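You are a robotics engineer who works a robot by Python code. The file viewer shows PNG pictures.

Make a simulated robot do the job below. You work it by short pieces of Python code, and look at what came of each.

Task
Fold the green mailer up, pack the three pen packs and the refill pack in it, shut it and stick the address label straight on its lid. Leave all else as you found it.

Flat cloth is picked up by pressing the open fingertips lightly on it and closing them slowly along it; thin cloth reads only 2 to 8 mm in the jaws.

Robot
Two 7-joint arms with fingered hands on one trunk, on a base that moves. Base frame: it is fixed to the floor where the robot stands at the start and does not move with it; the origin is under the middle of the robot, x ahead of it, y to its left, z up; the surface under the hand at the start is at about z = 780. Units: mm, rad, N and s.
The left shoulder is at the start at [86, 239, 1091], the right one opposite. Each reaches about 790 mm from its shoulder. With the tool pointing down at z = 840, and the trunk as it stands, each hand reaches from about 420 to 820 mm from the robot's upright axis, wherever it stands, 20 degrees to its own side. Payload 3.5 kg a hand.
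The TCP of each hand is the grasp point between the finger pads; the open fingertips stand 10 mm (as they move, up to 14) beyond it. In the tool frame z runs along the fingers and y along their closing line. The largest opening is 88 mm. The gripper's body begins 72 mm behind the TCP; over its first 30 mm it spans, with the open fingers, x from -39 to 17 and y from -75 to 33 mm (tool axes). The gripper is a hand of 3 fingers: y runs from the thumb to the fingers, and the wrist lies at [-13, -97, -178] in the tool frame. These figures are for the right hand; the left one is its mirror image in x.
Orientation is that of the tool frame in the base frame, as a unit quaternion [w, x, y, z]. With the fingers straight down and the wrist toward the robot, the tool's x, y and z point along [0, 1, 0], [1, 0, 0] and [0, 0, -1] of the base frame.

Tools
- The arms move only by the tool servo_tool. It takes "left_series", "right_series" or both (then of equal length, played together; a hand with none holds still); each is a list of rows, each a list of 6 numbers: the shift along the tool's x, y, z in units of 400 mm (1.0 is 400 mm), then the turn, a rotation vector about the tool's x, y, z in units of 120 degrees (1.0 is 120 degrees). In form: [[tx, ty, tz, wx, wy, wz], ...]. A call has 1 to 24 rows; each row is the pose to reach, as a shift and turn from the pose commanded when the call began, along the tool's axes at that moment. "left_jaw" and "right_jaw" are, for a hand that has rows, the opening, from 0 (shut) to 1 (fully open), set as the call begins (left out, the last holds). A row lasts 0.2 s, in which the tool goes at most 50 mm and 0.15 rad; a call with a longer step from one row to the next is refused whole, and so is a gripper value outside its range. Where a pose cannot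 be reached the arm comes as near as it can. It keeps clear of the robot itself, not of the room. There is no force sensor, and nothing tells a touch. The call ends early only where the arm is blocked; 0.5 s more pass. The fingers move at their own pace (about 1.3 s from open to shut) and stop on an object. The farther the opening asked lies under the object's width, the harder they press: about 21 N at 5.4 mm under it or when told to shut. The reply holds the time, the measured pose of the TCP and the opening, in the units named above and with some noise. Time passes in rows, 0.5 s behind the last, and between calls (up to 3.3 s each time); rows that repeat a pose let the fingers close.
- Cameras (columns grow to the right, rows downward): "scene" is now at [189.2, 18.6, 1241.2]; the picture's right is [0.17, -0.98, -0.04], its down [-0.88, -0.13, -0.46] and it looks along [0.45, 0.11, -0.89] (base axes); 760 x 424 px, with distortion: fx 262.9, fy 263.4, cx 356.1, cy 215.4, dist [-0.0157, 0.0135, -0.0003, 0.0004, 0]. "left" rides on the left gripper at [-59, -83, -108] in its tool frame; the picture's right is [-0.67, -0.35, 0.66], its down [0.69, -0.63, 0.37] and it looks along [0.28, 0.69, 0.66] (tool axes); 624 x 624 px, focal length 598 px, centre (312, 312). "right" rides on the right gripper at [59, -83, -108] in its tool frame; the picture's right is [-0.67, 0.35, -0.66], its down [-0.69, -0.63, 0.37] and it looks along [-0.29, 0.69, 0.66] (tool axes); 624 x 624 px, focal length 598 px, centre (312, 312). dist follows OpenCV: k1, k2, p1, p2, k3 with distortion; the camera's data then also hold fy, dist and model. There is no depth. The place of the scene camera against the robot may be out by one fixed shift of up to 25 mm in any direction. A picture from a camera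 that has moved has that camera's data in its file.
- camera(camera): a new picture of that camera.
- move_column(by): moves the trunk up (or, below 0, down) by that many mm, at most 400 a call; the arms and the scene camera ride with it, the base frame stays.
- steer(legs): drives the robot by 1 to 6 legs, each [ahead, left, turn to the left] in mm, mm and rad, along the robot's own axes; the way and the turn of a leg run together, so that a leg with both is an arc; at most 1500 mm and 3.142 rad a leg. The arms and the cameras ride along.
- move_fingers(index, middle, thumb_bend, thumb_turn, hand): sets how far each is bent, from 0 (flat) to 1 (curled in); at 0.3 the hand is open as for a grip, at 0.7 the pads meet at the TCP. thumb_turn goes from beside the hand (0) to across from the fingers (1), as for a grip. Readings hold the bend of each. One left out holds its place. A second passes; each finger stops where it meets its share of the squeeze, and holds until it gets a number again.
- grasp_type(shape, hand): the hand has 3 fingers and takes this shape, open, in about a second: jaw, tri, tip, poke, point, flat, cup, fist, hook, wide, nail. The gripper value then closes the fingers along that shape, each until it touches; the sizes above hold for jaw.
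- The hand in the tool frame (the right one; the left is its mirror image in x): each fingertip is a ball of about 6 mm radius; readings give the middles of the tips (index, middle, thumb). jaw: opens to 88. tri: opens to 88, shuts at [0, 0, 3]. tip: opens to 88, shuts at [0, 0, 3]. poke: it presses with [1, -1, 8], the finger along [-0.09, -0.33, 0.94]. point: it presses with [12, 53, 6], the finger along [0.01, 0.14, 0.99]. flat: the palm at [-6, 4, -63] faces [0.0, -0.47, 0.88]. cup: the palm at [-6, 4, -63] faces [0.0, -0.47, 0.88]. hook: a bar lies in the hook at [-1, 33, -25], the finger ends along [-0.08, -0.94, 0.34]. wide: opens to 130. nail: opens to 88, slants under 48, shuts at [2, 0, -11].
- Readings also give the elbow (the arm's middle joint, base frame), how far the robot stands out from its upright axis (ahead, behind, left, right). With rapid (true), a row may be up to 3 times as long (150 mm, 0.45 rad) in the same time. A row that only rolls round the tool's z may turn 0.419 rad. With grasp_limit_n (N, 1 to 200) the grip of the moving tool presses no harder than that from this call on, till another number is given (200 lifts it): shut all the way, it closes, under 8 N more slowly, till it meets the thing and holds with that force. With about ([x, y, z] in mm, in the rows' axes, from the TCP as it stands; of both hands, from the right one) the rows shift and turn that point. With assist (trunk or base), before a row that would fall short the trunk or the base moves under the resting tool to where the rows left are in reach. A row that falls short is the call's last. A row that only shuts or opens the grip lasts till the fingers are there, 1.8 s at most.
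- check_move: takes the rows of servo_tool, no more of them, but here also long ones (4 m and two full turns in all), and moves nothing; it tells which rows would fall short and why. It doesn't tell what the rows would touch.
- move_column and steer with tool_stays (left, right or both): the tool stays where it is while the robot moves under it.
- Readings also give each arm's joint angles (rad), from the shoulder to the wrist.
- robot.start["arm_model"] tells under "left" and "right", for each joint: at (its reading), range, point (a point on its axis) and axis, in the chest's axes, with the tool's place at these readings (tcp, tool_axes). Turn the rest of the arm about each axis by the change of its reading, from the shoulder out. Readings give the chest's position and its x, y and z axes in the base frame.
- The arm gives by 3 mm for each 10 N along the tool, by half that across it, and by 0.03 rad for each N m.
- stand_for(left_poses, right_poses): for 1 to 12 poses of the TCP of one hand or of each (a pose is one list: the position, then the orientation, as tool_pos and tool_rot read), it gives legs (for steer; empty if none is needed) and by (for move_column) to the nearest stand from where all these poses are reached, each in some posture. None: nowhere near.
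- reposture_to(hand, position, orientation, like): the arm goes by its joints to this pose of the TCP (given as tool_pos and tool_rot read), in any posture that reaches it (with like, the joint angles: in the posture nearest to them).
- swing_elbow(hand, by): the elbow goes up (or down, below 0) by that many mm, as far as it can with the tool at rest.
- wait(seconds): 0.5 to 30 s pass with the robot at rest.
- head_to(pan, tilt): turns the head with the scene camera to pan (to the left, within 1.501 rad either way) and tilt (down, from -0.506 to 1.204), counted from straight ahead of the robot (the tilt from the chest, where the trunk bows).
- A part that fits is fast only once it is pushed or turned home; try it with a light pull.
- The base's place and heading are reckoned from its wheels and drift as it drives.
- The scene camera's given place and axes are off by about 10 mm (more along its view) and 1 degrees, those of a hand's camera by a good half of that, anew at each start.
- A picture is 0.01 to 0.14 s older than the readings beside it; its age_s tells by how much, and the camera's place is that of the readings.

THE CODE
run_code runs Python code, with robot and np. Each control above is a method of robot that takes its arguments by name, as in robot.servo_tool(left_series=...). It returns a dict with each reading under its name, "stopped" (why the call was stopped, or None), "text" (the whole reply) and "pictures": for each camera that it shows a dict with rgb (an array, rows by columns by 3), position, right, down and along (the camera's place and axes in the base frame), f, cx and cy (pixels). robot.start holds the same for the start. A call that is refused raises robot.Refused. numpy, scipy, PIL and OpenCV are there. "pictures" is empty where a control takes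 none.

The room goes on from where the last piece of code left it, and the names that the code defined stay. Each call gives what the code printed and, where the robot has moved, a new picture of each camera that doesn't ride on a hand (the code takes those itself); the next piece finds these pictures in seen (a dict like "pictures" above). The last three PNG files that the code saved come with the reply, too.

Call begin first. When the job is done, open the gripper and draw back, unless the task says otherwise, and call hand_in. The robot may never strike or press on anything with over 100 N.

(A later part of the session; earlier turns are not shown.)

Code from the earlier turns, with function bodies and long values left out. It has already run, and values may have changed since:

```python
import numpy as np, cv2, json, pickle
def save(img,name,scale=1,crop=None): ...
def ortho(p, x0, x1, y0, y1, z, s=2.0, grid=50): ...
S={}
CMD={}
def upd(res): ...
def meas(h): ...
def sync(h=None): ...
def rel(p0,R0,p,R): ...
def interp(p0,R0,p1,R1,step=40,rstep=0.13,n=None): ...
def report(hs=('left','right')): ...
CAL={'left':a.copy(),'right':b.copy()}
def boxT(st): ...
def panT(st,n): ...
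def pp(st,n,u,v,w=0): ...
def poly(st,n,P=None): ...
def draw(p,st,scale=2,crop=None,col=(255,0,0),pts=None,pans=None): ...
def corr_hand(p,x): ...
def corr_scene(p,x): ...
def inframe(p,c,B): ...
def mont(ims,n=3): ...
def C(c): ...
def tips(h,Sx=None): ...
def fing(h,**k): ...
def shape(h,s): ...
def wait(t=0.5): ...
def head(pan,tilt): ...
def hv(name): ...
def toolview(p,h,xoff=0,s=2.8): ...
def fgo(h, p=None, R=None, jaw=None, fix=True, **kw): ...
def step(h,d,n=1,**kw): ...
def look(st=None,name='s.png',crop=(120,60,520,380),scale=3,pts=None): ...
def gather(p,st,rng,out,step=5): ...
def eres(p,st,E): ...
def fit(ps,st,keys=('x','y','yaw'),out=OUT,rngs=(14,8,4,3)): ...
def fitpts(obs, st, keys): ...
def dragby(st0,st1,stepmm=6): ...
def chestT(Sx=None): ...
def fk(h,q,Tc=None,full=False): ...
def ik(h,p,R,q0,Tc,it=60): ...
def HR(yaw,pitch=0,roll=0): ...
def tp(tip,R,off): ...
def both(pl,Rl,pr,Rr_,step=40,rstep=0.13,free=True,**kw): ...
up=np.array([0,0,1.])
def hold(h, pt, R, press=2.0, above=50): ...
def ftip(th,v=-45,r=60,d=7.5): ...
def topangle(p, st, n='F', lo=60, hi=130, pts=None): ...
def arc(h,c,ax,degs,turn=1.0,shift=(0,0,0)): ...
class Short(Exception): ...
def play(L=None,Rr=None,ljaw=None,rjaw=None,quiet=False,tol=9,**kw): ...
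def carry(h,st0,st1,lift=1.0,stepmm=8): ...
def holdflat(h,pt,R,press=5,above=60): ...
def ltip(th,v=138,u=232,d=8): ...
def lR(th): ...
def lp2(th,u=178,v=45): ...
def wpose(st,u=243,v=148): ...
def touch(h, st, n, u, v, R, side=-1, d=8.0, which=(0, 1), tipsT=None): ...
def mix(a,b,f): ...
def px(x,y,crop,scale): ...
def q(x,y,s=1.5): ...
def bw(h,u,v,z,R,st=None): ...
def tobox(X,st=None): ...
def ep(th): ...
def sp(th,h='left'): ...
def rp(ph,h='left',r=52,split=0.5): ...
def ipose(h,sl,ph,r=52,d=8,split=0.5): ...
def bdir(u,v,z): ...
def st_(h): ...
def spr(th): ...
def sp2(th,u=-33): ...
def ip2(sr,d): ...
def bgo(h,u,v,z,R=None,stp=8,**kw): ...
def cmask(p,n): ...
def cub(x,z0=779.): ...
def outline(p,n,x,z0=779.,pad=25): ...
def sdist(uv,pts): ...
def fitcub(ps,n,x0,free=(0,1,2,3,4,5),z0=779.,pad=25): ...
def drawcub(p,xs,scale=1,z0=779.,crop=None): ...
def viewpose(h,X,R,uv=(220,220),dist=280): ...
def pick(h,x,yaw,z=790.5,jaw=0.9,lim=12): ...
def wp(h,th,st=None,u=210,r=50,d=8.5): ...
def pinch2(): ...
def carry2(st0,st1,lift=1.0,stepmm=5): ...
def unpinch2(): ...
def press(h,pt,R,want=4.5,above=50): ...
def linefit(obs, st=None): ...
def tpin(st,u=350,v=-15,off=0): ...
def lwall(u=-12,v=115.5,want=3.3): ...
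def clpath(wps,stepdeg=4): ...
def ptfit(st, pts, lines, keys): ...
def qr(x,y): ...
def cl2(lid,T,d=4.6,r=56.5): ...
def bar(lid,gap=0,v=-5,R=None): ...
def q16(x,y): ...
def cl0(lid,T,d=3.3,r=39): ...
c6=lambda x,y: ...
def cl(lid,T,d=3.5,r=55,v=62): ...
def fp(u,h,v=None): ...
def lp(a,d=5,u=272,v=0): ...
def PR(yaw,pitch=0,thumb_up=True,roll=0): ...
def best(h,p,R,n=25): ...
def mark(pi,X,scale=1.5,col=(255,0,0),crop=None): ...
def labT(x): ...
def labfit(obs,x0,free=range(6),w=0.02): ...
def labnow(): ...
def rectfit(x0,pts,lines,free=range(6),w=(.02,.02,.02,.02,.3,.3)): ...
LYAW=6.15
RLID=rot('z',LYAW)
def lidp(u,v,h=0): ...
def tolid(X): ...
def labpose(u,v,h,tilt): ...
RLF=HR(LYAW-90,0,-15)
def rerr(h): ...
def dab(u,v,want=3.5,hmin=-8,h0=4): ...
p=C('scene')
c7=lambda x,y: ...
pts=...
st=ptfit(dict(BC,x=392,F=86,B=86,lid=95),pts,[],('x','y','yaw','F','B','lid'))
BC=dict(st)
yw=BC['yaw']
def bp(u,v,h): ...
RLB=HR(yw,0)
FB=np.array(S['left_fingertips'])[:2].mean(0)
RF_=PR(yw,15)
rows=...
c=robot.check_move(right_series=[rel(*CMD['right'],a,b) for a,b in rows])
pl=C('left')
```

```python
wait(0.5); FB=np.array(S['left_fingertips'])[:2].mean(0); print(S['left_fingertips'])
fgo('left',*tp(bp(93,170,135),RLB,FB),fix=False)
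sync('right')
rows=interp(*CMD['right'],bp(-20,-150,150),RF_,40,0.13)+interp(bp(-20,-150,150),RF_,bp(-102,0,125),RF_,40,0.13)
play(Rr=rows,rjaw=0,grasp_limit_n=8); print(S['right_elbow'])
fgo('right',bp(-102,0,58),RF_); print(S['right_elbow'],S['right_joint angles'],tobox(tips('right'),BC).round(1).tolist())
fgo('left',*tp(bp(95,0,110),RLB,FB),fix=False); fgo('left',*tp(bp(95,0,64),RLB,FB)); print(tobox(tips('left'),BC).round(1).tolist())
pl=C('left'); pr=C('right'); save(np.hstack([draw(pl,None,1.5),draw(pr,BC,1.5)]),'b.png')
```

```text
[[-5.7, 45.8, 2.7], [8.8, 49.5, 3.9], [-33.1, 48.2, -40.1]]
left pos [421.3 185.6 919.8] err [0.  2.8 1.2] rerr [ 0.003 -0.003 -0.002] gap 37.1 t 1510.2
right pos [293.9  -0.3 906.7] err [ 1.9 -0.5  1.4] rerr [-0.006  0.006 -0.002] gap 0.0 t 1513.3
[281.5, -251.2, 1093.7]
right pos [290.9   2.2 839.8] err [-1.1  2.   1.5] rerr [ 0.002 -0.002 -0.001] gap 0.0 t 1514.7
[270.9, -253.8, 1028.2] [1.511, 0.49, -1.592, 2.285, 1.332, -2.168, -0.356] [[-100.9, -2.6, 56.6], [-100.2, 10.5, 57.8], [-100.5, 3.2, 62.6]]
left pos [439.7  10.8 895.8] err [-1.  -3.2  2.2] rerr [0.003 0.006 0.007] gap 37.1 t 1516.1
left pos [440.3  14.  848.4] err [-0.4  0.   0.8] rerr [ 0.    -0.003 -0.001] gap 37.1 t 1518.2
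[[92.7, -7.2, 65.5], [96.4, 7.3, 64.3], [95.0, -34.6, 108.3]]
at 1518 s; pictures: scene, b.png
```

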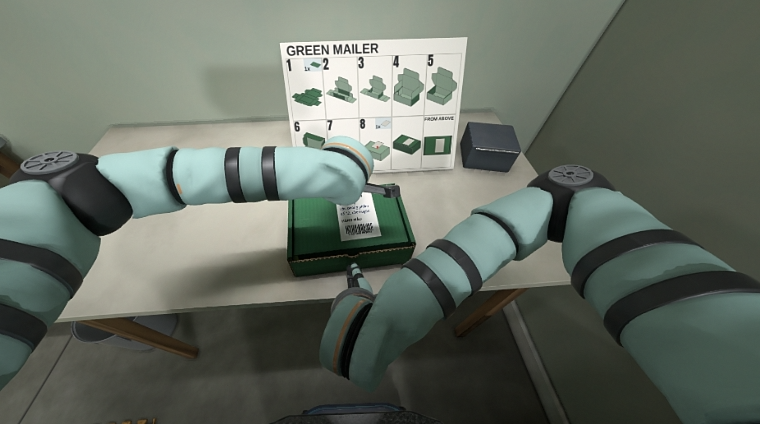

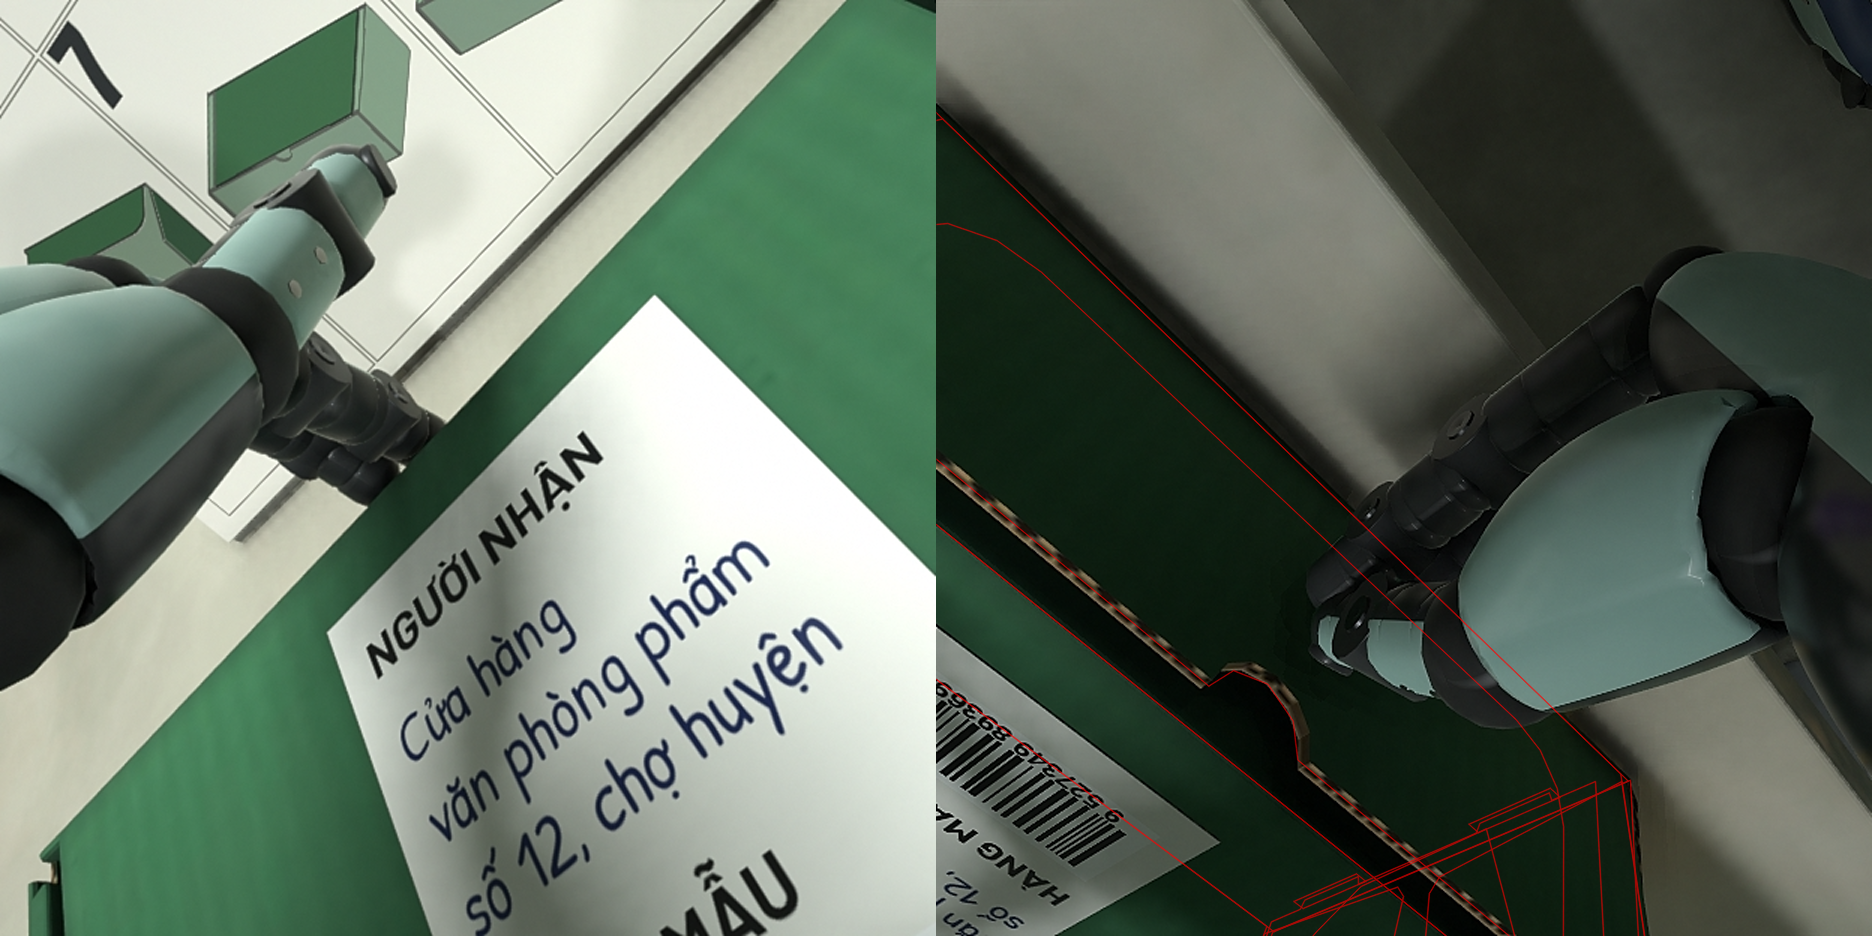

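```python
eu=boxT(BC)[:3,0]
def sq(dl,dr,n=2):
    a=interp(*CMD['left'],CMD['left'][0]-eu*dl,CMD['left'][1],n=n); b=interp(*CMD['right'],CMD['right'][0]+eu*dr,CMD['right'][1],n=n)
    play(a,b,quiet=True)
    print('L',tobox(tips('left'),BC)[:2,0].round(1),((meas('left')[0]-CMD['left'][0])@eu).round(1),rerr('left').round(3),'R',tobox(tips('right'),BC)[:,0].round(1),((meas('right')[0]-CMD['right'][0])@eu).round(1),rerr('right').round(3))
sq(6,13,4); ims=[C('right')['rgb']]
for k in range(3): sq(1.5,2.2); ims.append(C('right')['rgb'])
p=C('scene'); save(mont(ims,2),'b.png'); save(draw(p,None,6,crop=(275,160,425,290)),'a.png')
```

```text
L [90.7 91.8] 0.9 [-0.004 -0.002 -0.002] R [-87.1 -86.5 -86.7] -0.1 [0.003 0.002 0.004]
L [89.3 90.3] 1.0 [-0.006 -0.    -0.002] R [-84.6 -83.9 -84.2] 0.2 [0.004 0.003 0.003]
L [88.1 89.2] 1.4 [-0.006 -0.    -0.002] R [-82.2 -81.5 -81.8] 0.4 [0.004 0.003 0.003]
L [86.8 87.5] 1.2 [-0.006 -0.    -0.002] R [-79.2 -78.5 -78.8] 1.2 [0.004 0.003 0.003]
at 1522 s; pictures: scene, b.png, a.png
```

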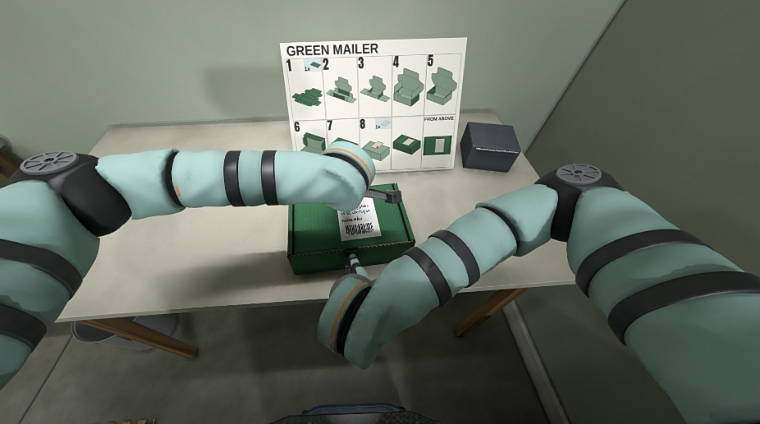

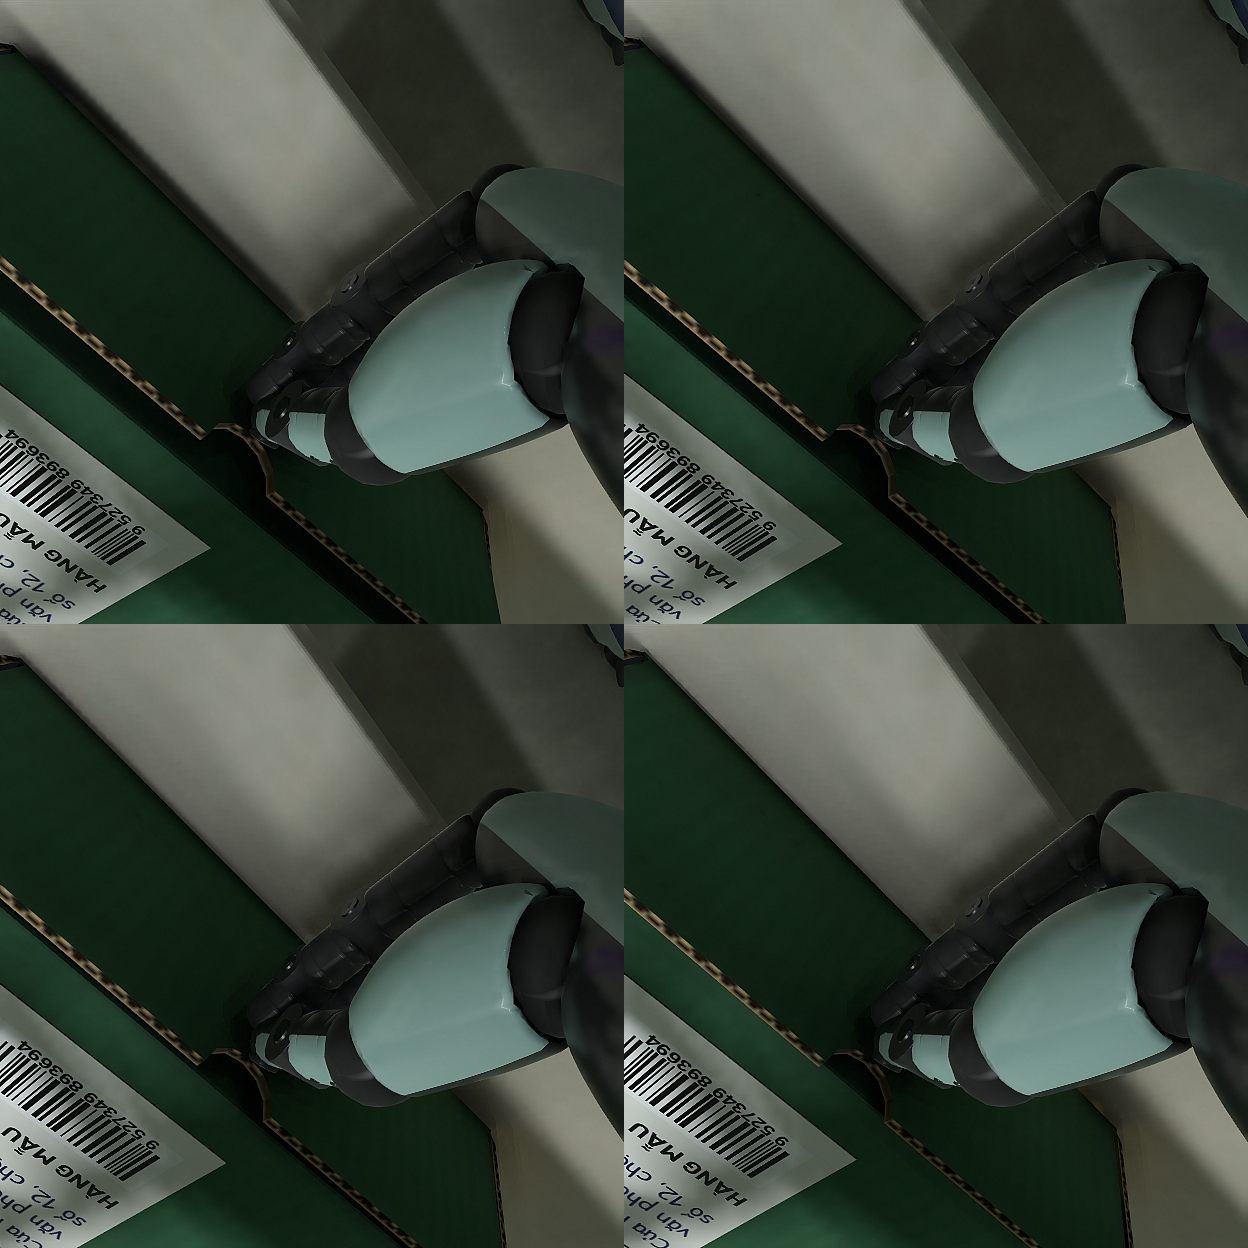

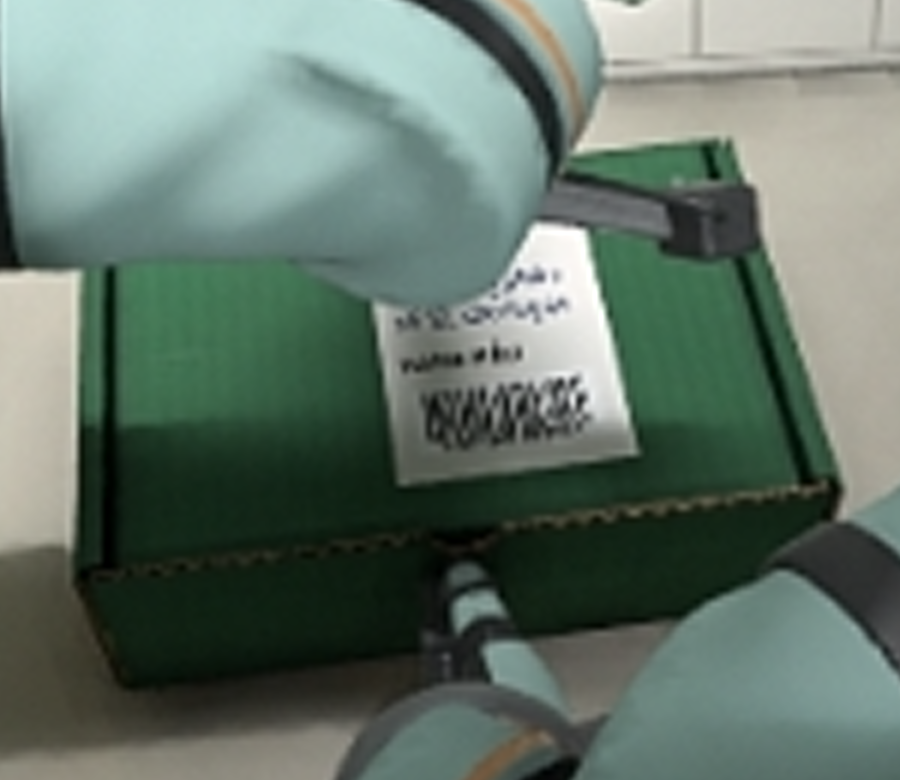

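```python
sq(1.0,0.5); wait(15)
sq(-8,-12,5); wait(1); ims=[C('right')['rgb']]
step('left',[0,0,55],n=3); step('left',[-30,170,20],n=5)
step('right',-eu*6+up*70,n=4); wait(2); ims.append(C('right')['rgb'])
p=C('scene'); save(mont(ims,2),'b.png'); save(draw(p,None,6,crop=(275,160,425,290)),'a.png')
```

```text
L [86.9 86.9] 1.6 [-0.006 -0.    -0.002] R [-79.  -78.3 -78.6] 0.9 [0.004 0.003 0.003]
L [87.6 93.3] -0.1 [-0.001 -0.001  0.001] R [-91.6 -90.9 -90.6] 0.3 [0.004 0.    0.004]
at 1546 s; pictures: scene, b.png, a.png
```

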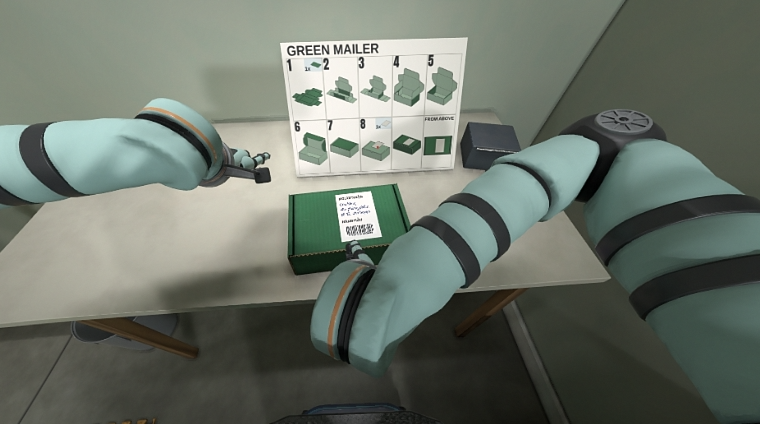

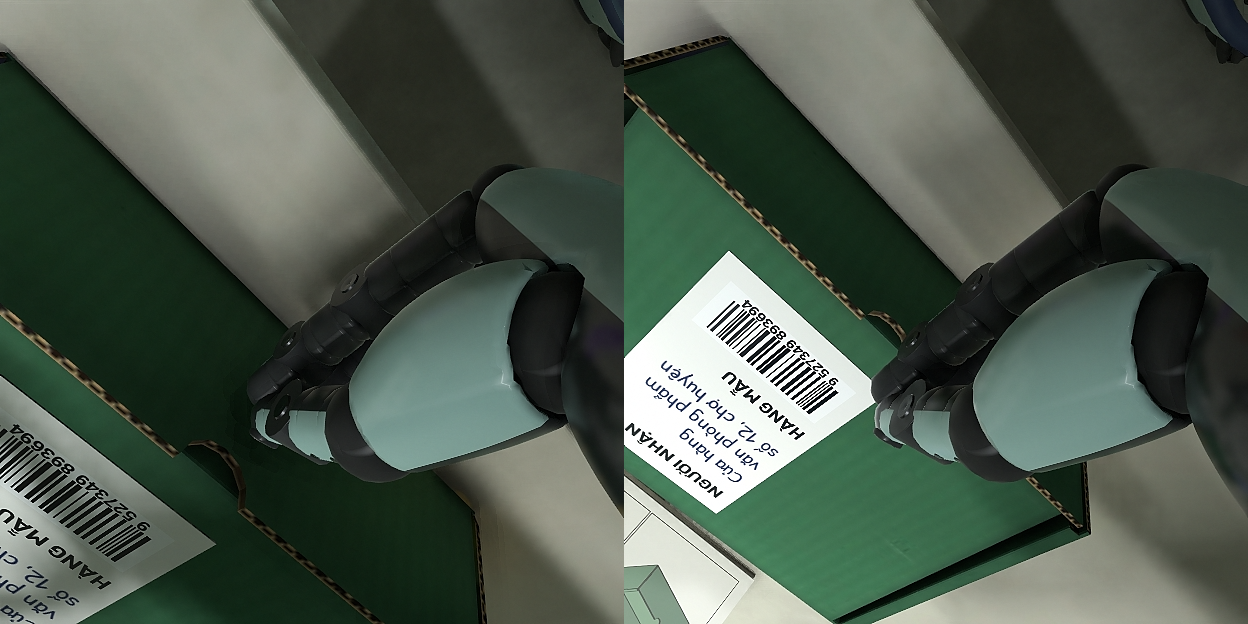

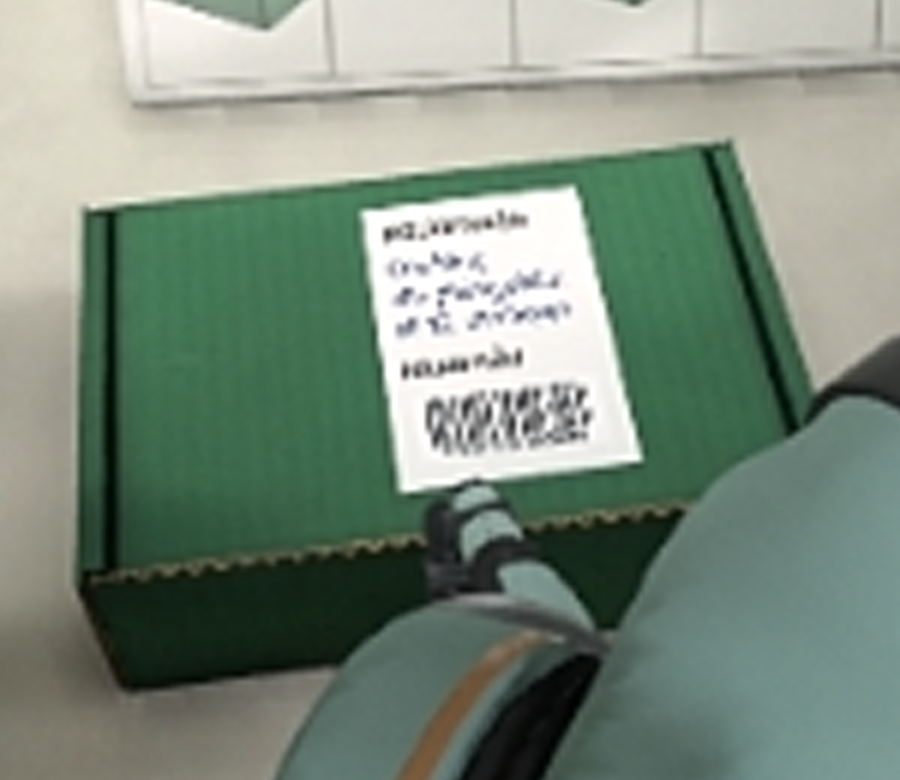

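```python
step('right',[10,0,25],n=1); step('right',[50,-60,15],n=2); step('right',[100,-210,10],n=6)
shape('left','flat'); wait(0.5); FL_=np.array(S['left_fingertips'][1]); print(FL_)
def corners(pi,box,thr=170):
    x0,y0,x1,y1=box; im=cv2.resize(pi['rgb'][y0:y1,x0:x1],None,fx=6,fy=6,interpolation=cv2.INTER_CUBIC)
    return im
fgo('left',*tp(lidp(-3,120,60),RLF,FL_),fix=False); wait(0.5)
pA=C('scene')
fgo('left',*tp(lidp(-3,-15,30),RLF,FL_)); 
play(L=[tp(lidp(-3,-15,h),RLF,FL_) for h in (22,15,10,7,5,4,3,3)]); print(tolid(tips('left')).round(1).tolist())
plA=C('left')
step('left',RLID@np.array([0,6,0]),n=4); report(['left']); print(tolid(tips('left')).round(1).tolist())
plB=C('left')
step('left',[0,0,12],n=3); fgo('left',*tp(lidp(-3,120,60),RLF,FL_),fix=False); wait(0.5)
pB=C('scene')
save(np.hstack([draw(plA,None,1.5),draw(plB,None,1.5)]),'b.png')
save(np.vstack([draw(pA,None,6,crop=(275,175,425,285)),draw(pB,None,6,crop=(275,175,425,285))]),'a.png')
```

```text
[  9.3  89.1 -15.8]
left pos [362.  215.9 902. ] err [ 0.8  0.5 -0.8] rerr [-0.005  0.001 -0.004] gap 0.0 t 1554.5
left pos [376.   80.9 872.2] err [ 0.3 -0.3 -0.6] rerr [ 0.    -0.001  0.002] gap 0.0 t 1556.7
left pos [377.   81.7 846.4] err [1.3 0.5 0.6] rerr [-0.004  0.001  0.002] gap 0.0 t 1558.4
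[[-17.8, -6.1, 14.1], [-1.5, -15.4, 5.0], [-36.1, 26.4, 38.2]]
left pos [376.5  88.1 845.9] err [1.5 1.  0.1] rerr [-0.004 -0.003 -0.002] gap 0.0 t 1559.5
[[-18.0, 0.3, 13.7], [-1.7, -9.0, 4.6], [-36.3, 33.0, 37.7]]
left pos [361.3 214.3 902.6] err [ 0.1 -1.1 -0.2] rerr [-0.002  0.001 -0.   ] gap 0.0 t 1562.2
at 1563 s; pictures: scene, b.png, a.png
```

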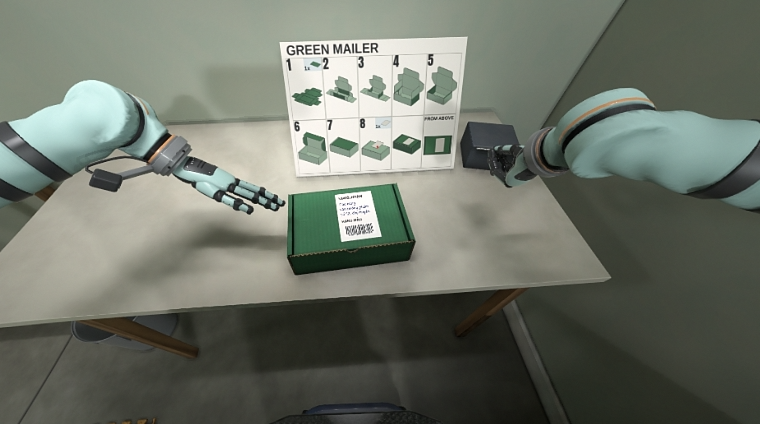

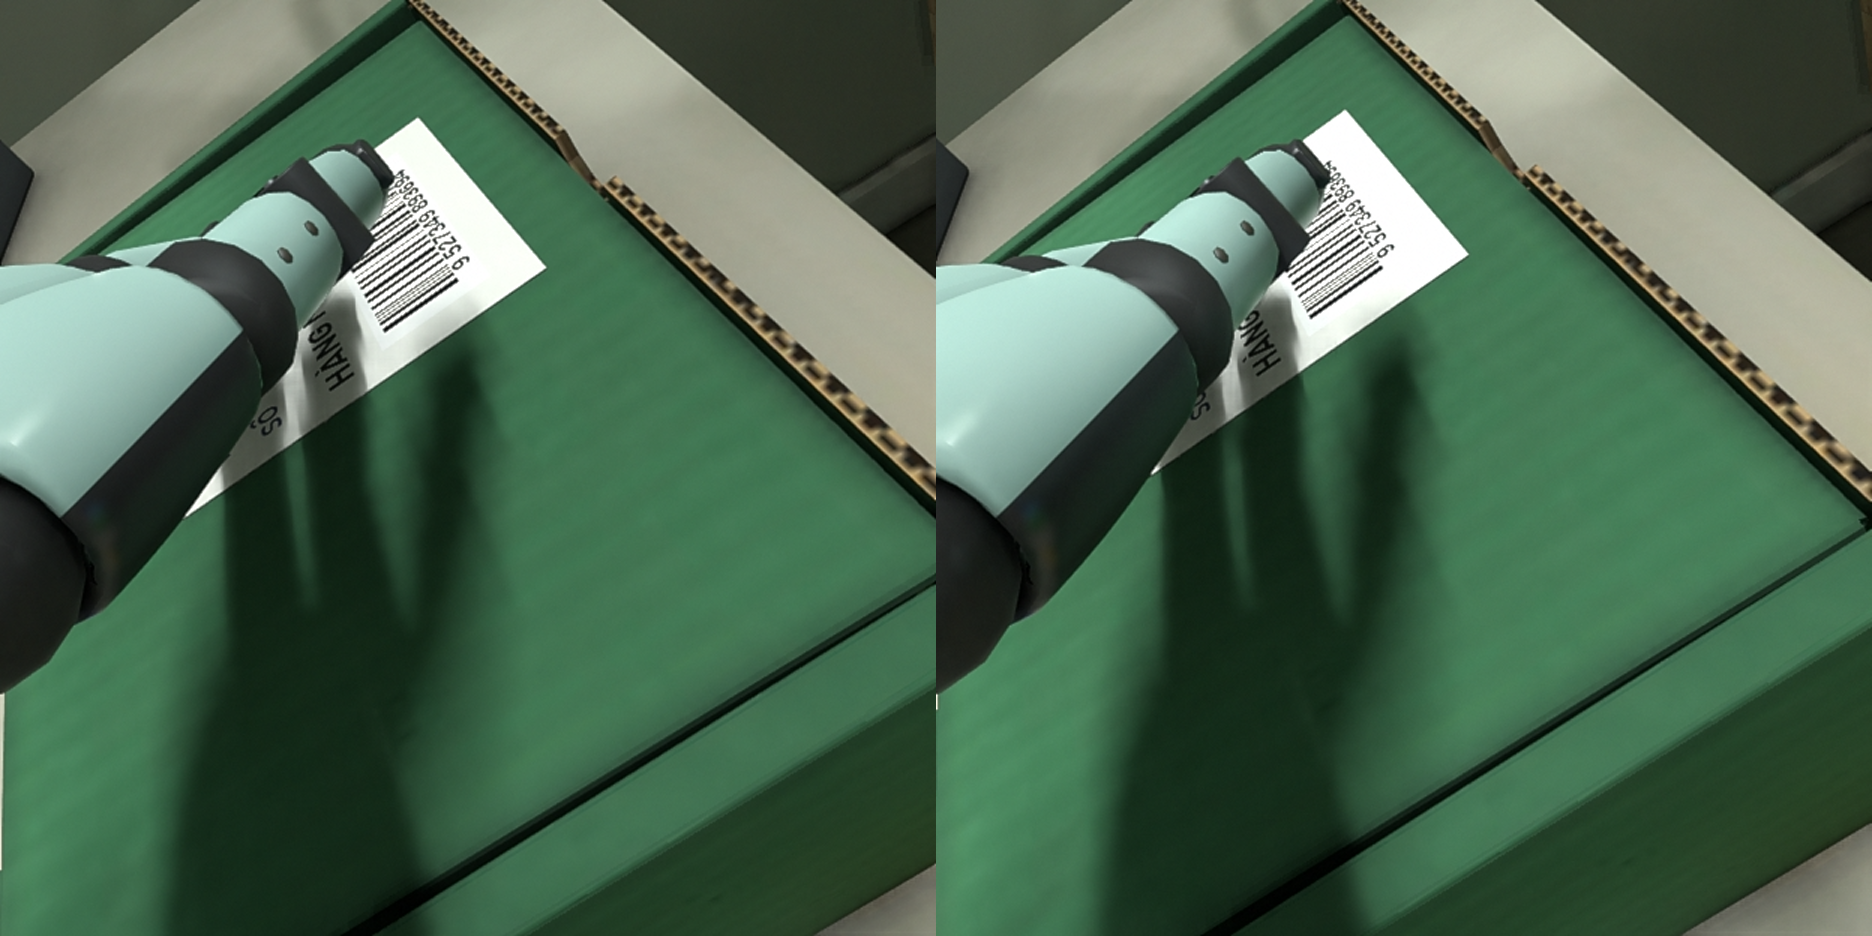

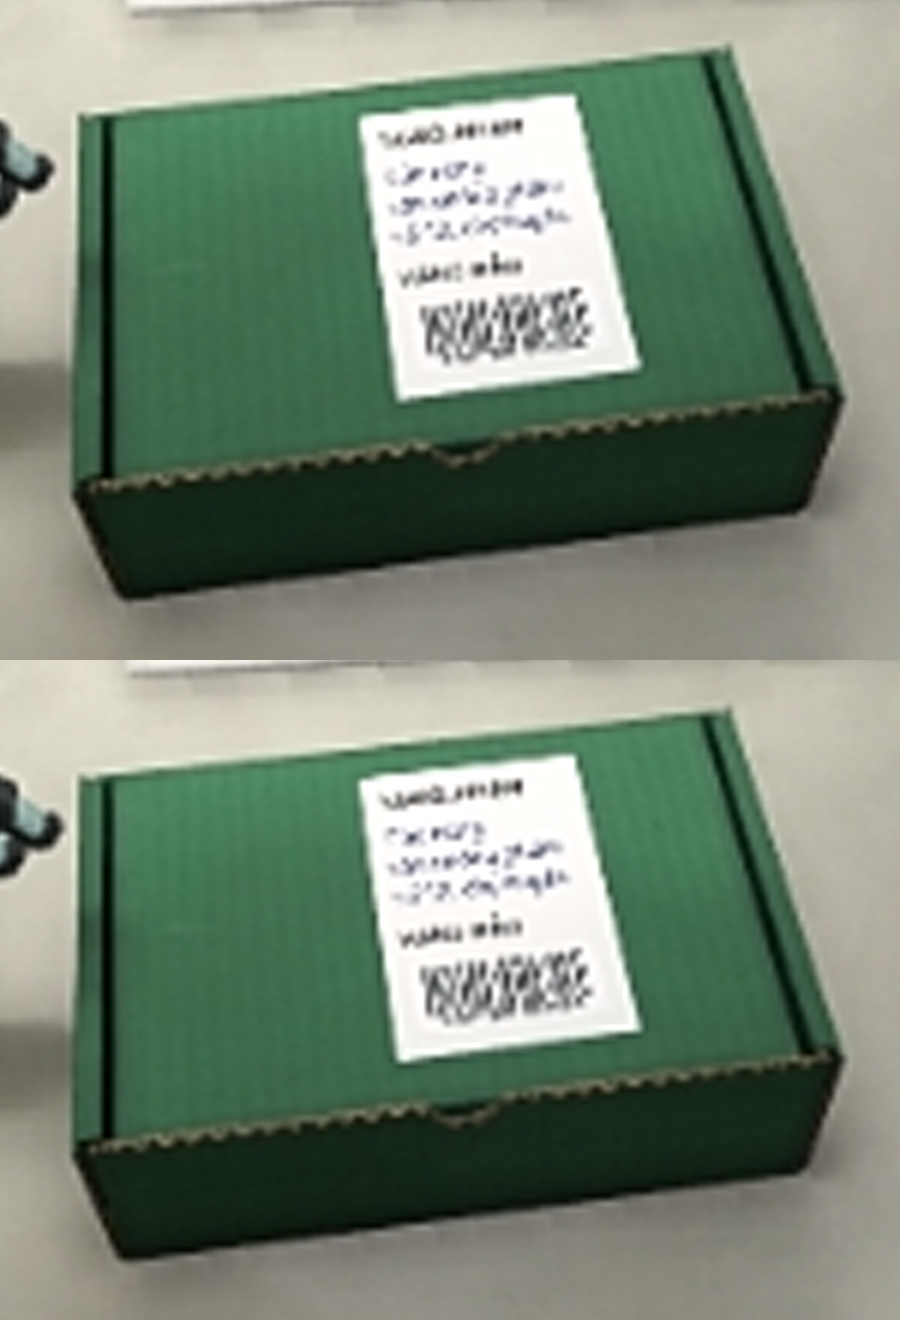

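```python
fgo('left',*tp(lidp(-3,-15,30),RLF,FL_)); 
play(L=[tp(lidp(-3,-15,h),RLF,FL_) for h in (22,15,10,7,5,3,1,1)],quiet=True); print(tolid(tips('left'))[1].round(1),rerr('left').round(3))
for k in range(4):
    if abs(rerr('left')[0])>0.019: break
    step('left',[0,0,-1.3]); print(tolid(tips('left'))[1].round(1),rerr('left').round(3))
wait(2); plA=C('left')
step('left',RLID@np.array([0,7,0]),n=5); report(['left']); print(tolid(tips('left'))[1].round(1))
plB=C('left')
step('left',[0,0,15],n=4); fgo('left',*tp(lidp(-3,120,60),RLF,FL_),fix=False); wait(0.5)
pB2=C('scene')
save(np.hstack([draw(plA,None,1.5),draw(plB,None,1.5)]),'b.png')
save(np.vstack([draw(pB,None,6,crop=(275,175,425,285)),draw(pB2,None,6,crop=(275,175,425,285))]),'a.png')
```

```text
left pos [376.8  81.5 872.3] err [ 1.1  0.3 -0.5] rerr [-0.     0.001 -0.   ] gap 0.0 t 1565.1
[ -4.6 -15.8   4.1] [-0.008  0.002 -0.001]
[ -4.6 -16.9   3.8] [-0.006  0.002  0.003]
[ -4.  -17.    2.7] [-0.01   0.004  0.004]
[ -4.6 -16.9   4.8] [-0.018  0.006  0.005]
[ -3.5 -16.2   3. ] [-0.022  0.005  0.007]
left pos [373.7  85.4 841.7] err [-1.2 -2.7  3.1] rerr [-0.022 -0.006 -0.003] gap 0.0 t 1573.1
[ -2.9 -11.5   2.4]
left pos [362.5 214.6 903.6] err [ 1.3 -0.8  0.8] rerr [0.008 0.004 0.001] gap 0.0 t 1576.0
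at 1577 s; pictures: scene, b.png, a.png
```

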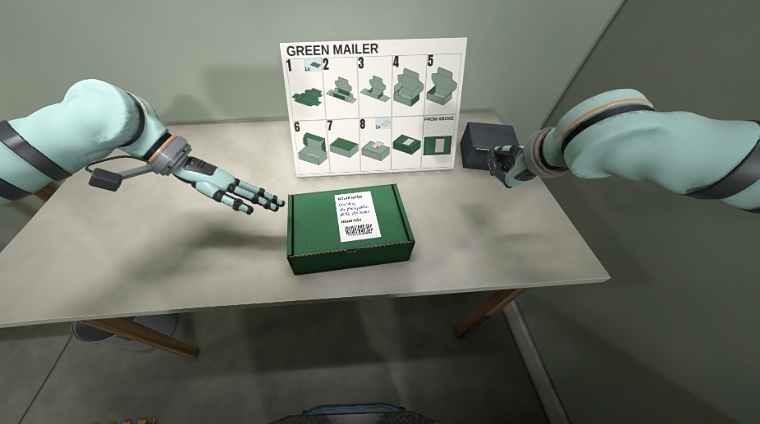

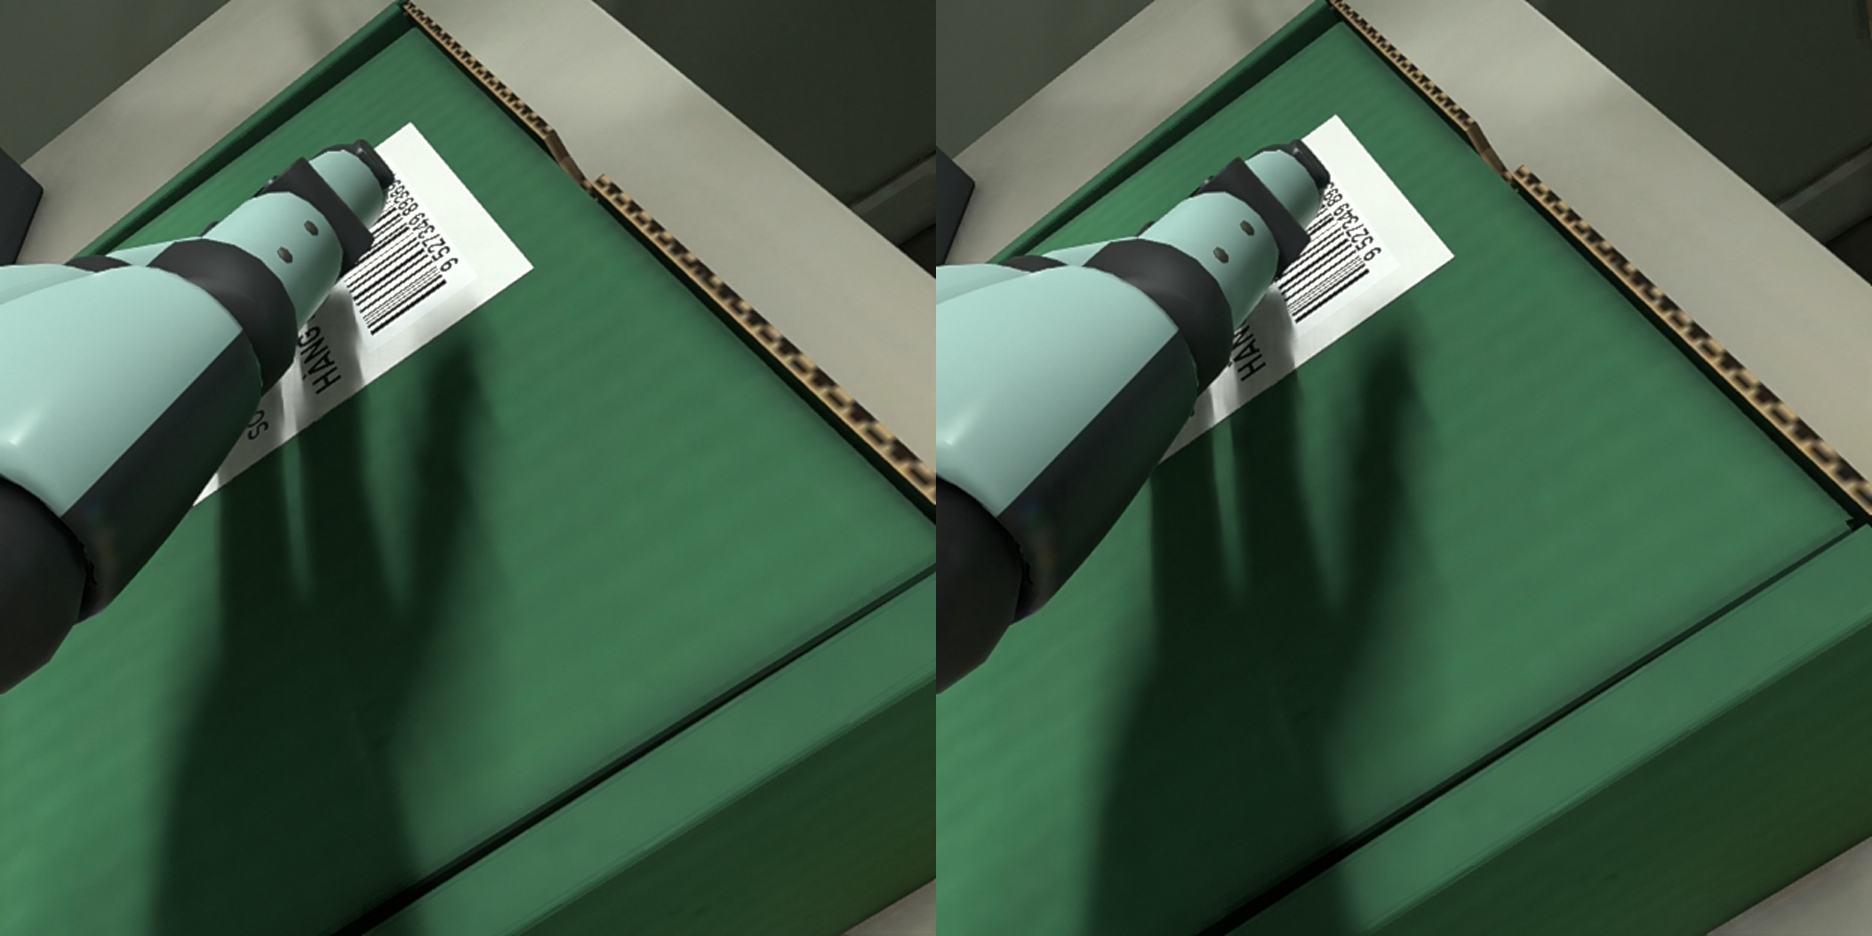

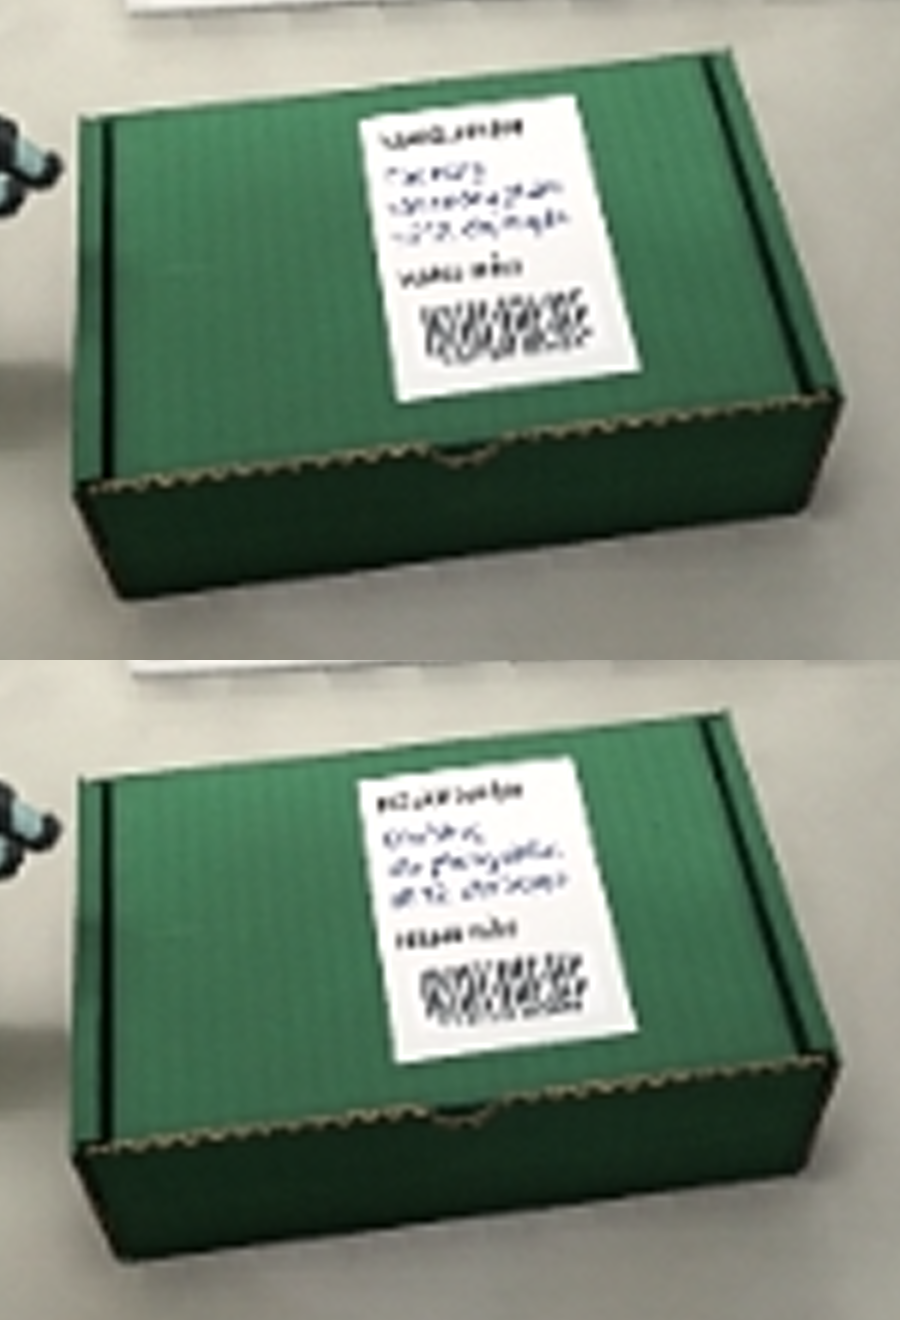

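```python
fgo('left',*viewpose('left',lidp(0,0,0),HR(LYAW-75,-5),(440,400),370),fix=False); wait(0.5)
pl=C('left'); save(draw(pl,None,1.5),'b.png')
save(ortho(pl,290,500,-130,150,855,s=4,grid=0),'a.png'); report()
```

```text
left pos [ 336.1   81.3 1073.7] err [0.4 0.6 2.3] rerr [ 0.002  0.002 -0.001] gap 0.0 t 1578.3
left pos [ 335.8   81.  1073.9] err [0.1 0.3 2.5] rerr [ 0.002  0.002 -0.001] gap 0.0 t 1578.8
right pos [ 456.1 -268.1  958.1] err [ 2.   1.5 -0.2] rerr [ 0.005 -0.002  0.   ] gap 0.0 t 1578.8
at 1579 s; pictures: scene, b.png, a.png
```

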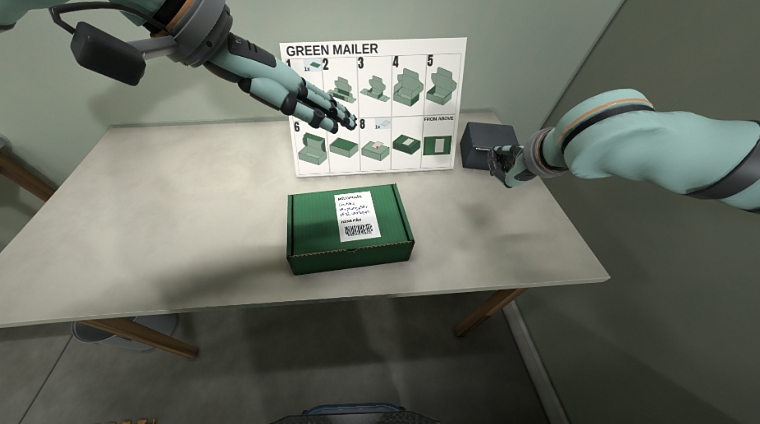

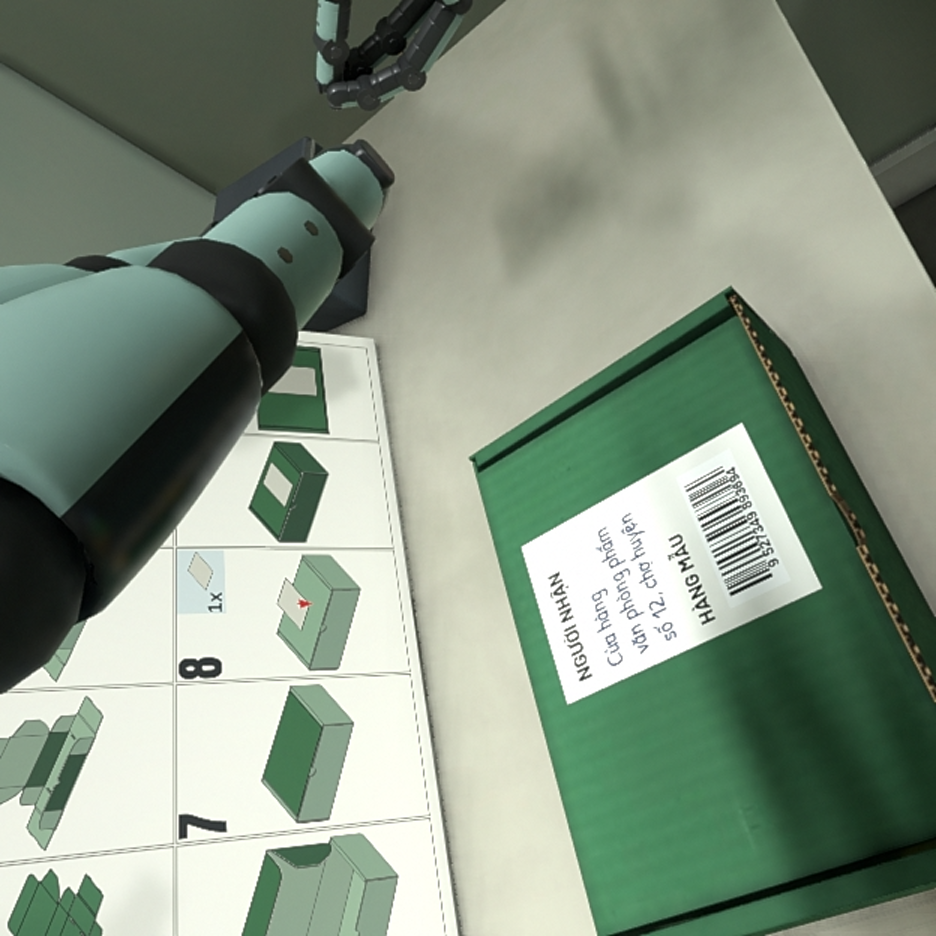

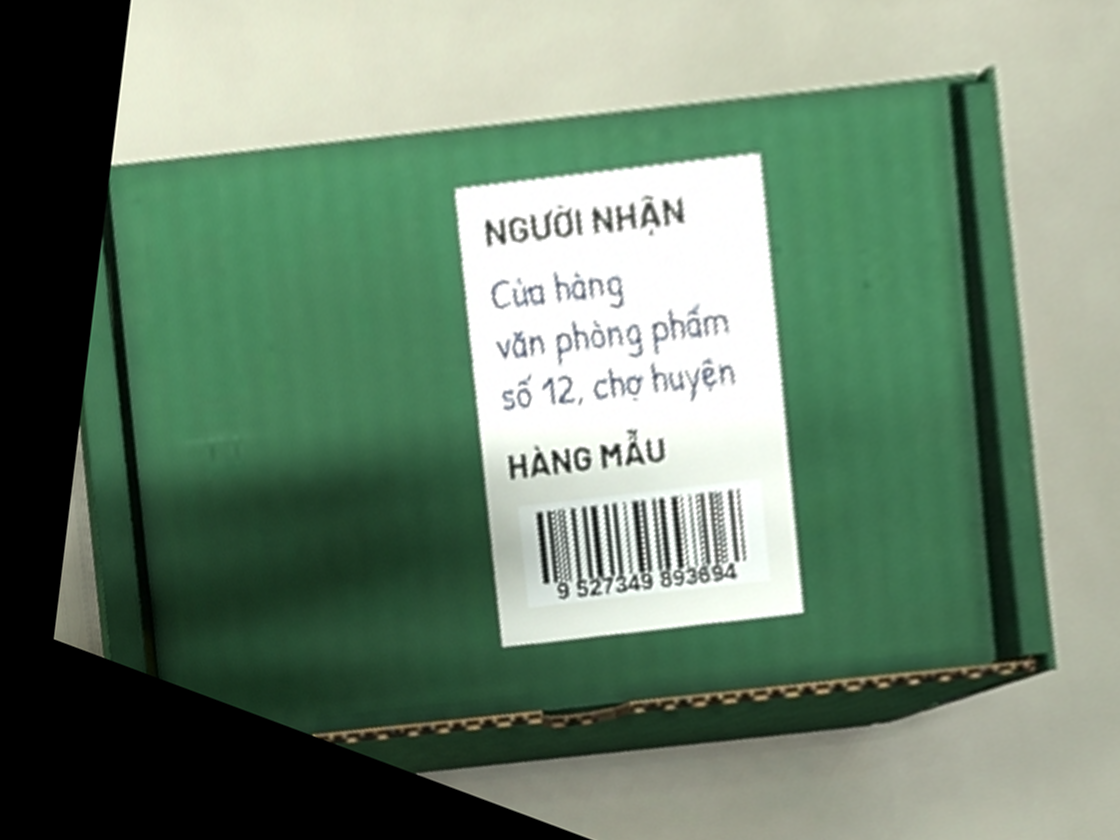

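```python
step('left',[-10,200,-30],n=6); shape('left','jaw')
play(Rr=interp(*CMD['right'],CMD['right'][0]+[-20,-40,20],CMD['right'][1],n=3),rjaw=1,grasp_limit_n=200)
r=upd(robot.steer(legs=[[-110,20,0]])); sync(); print(r['stopped'],S['robot x, y, heading'])
wait(20); report()
p=C('scene'); p0=corr_scene(robot.start['pictures']['scene'],CAL['scene'])
save(np.vstack([draw(p0,None,1.5),draw(p,None,1.5)]),'b.png')
save(np.vstack([ortho(p0,200,850,-550,750,855,s=0.9,grid=100),ortho(p,200,850,-550,750,855,s=0.9,grid=100)]),'c.png')
save(draw(p,None,6,crop=(290,130,440,240)),'a.png')
```

```text
right pos [ 437.  -307.6  979. ] err [2.9 2.  0.7] rerr [ 0.004 -0.003 -0.   ] gap 86.9 t 1583.3
None [-227.8, 35.7, -0.003]
left pos [ 212.6  299.9 1042.6] err [-0.3 -0.2  0.4] rerr [0. 0. 0.] gap 84.7 t 1605.1
right pos [ 324.3 -287.2  978.8] err [0.  0.1 0.4] rerr [0. 0. 0.] gap 86.9 t 1605.1
at 1605 s; pictures: scene, b.png, c.png, a.png
```

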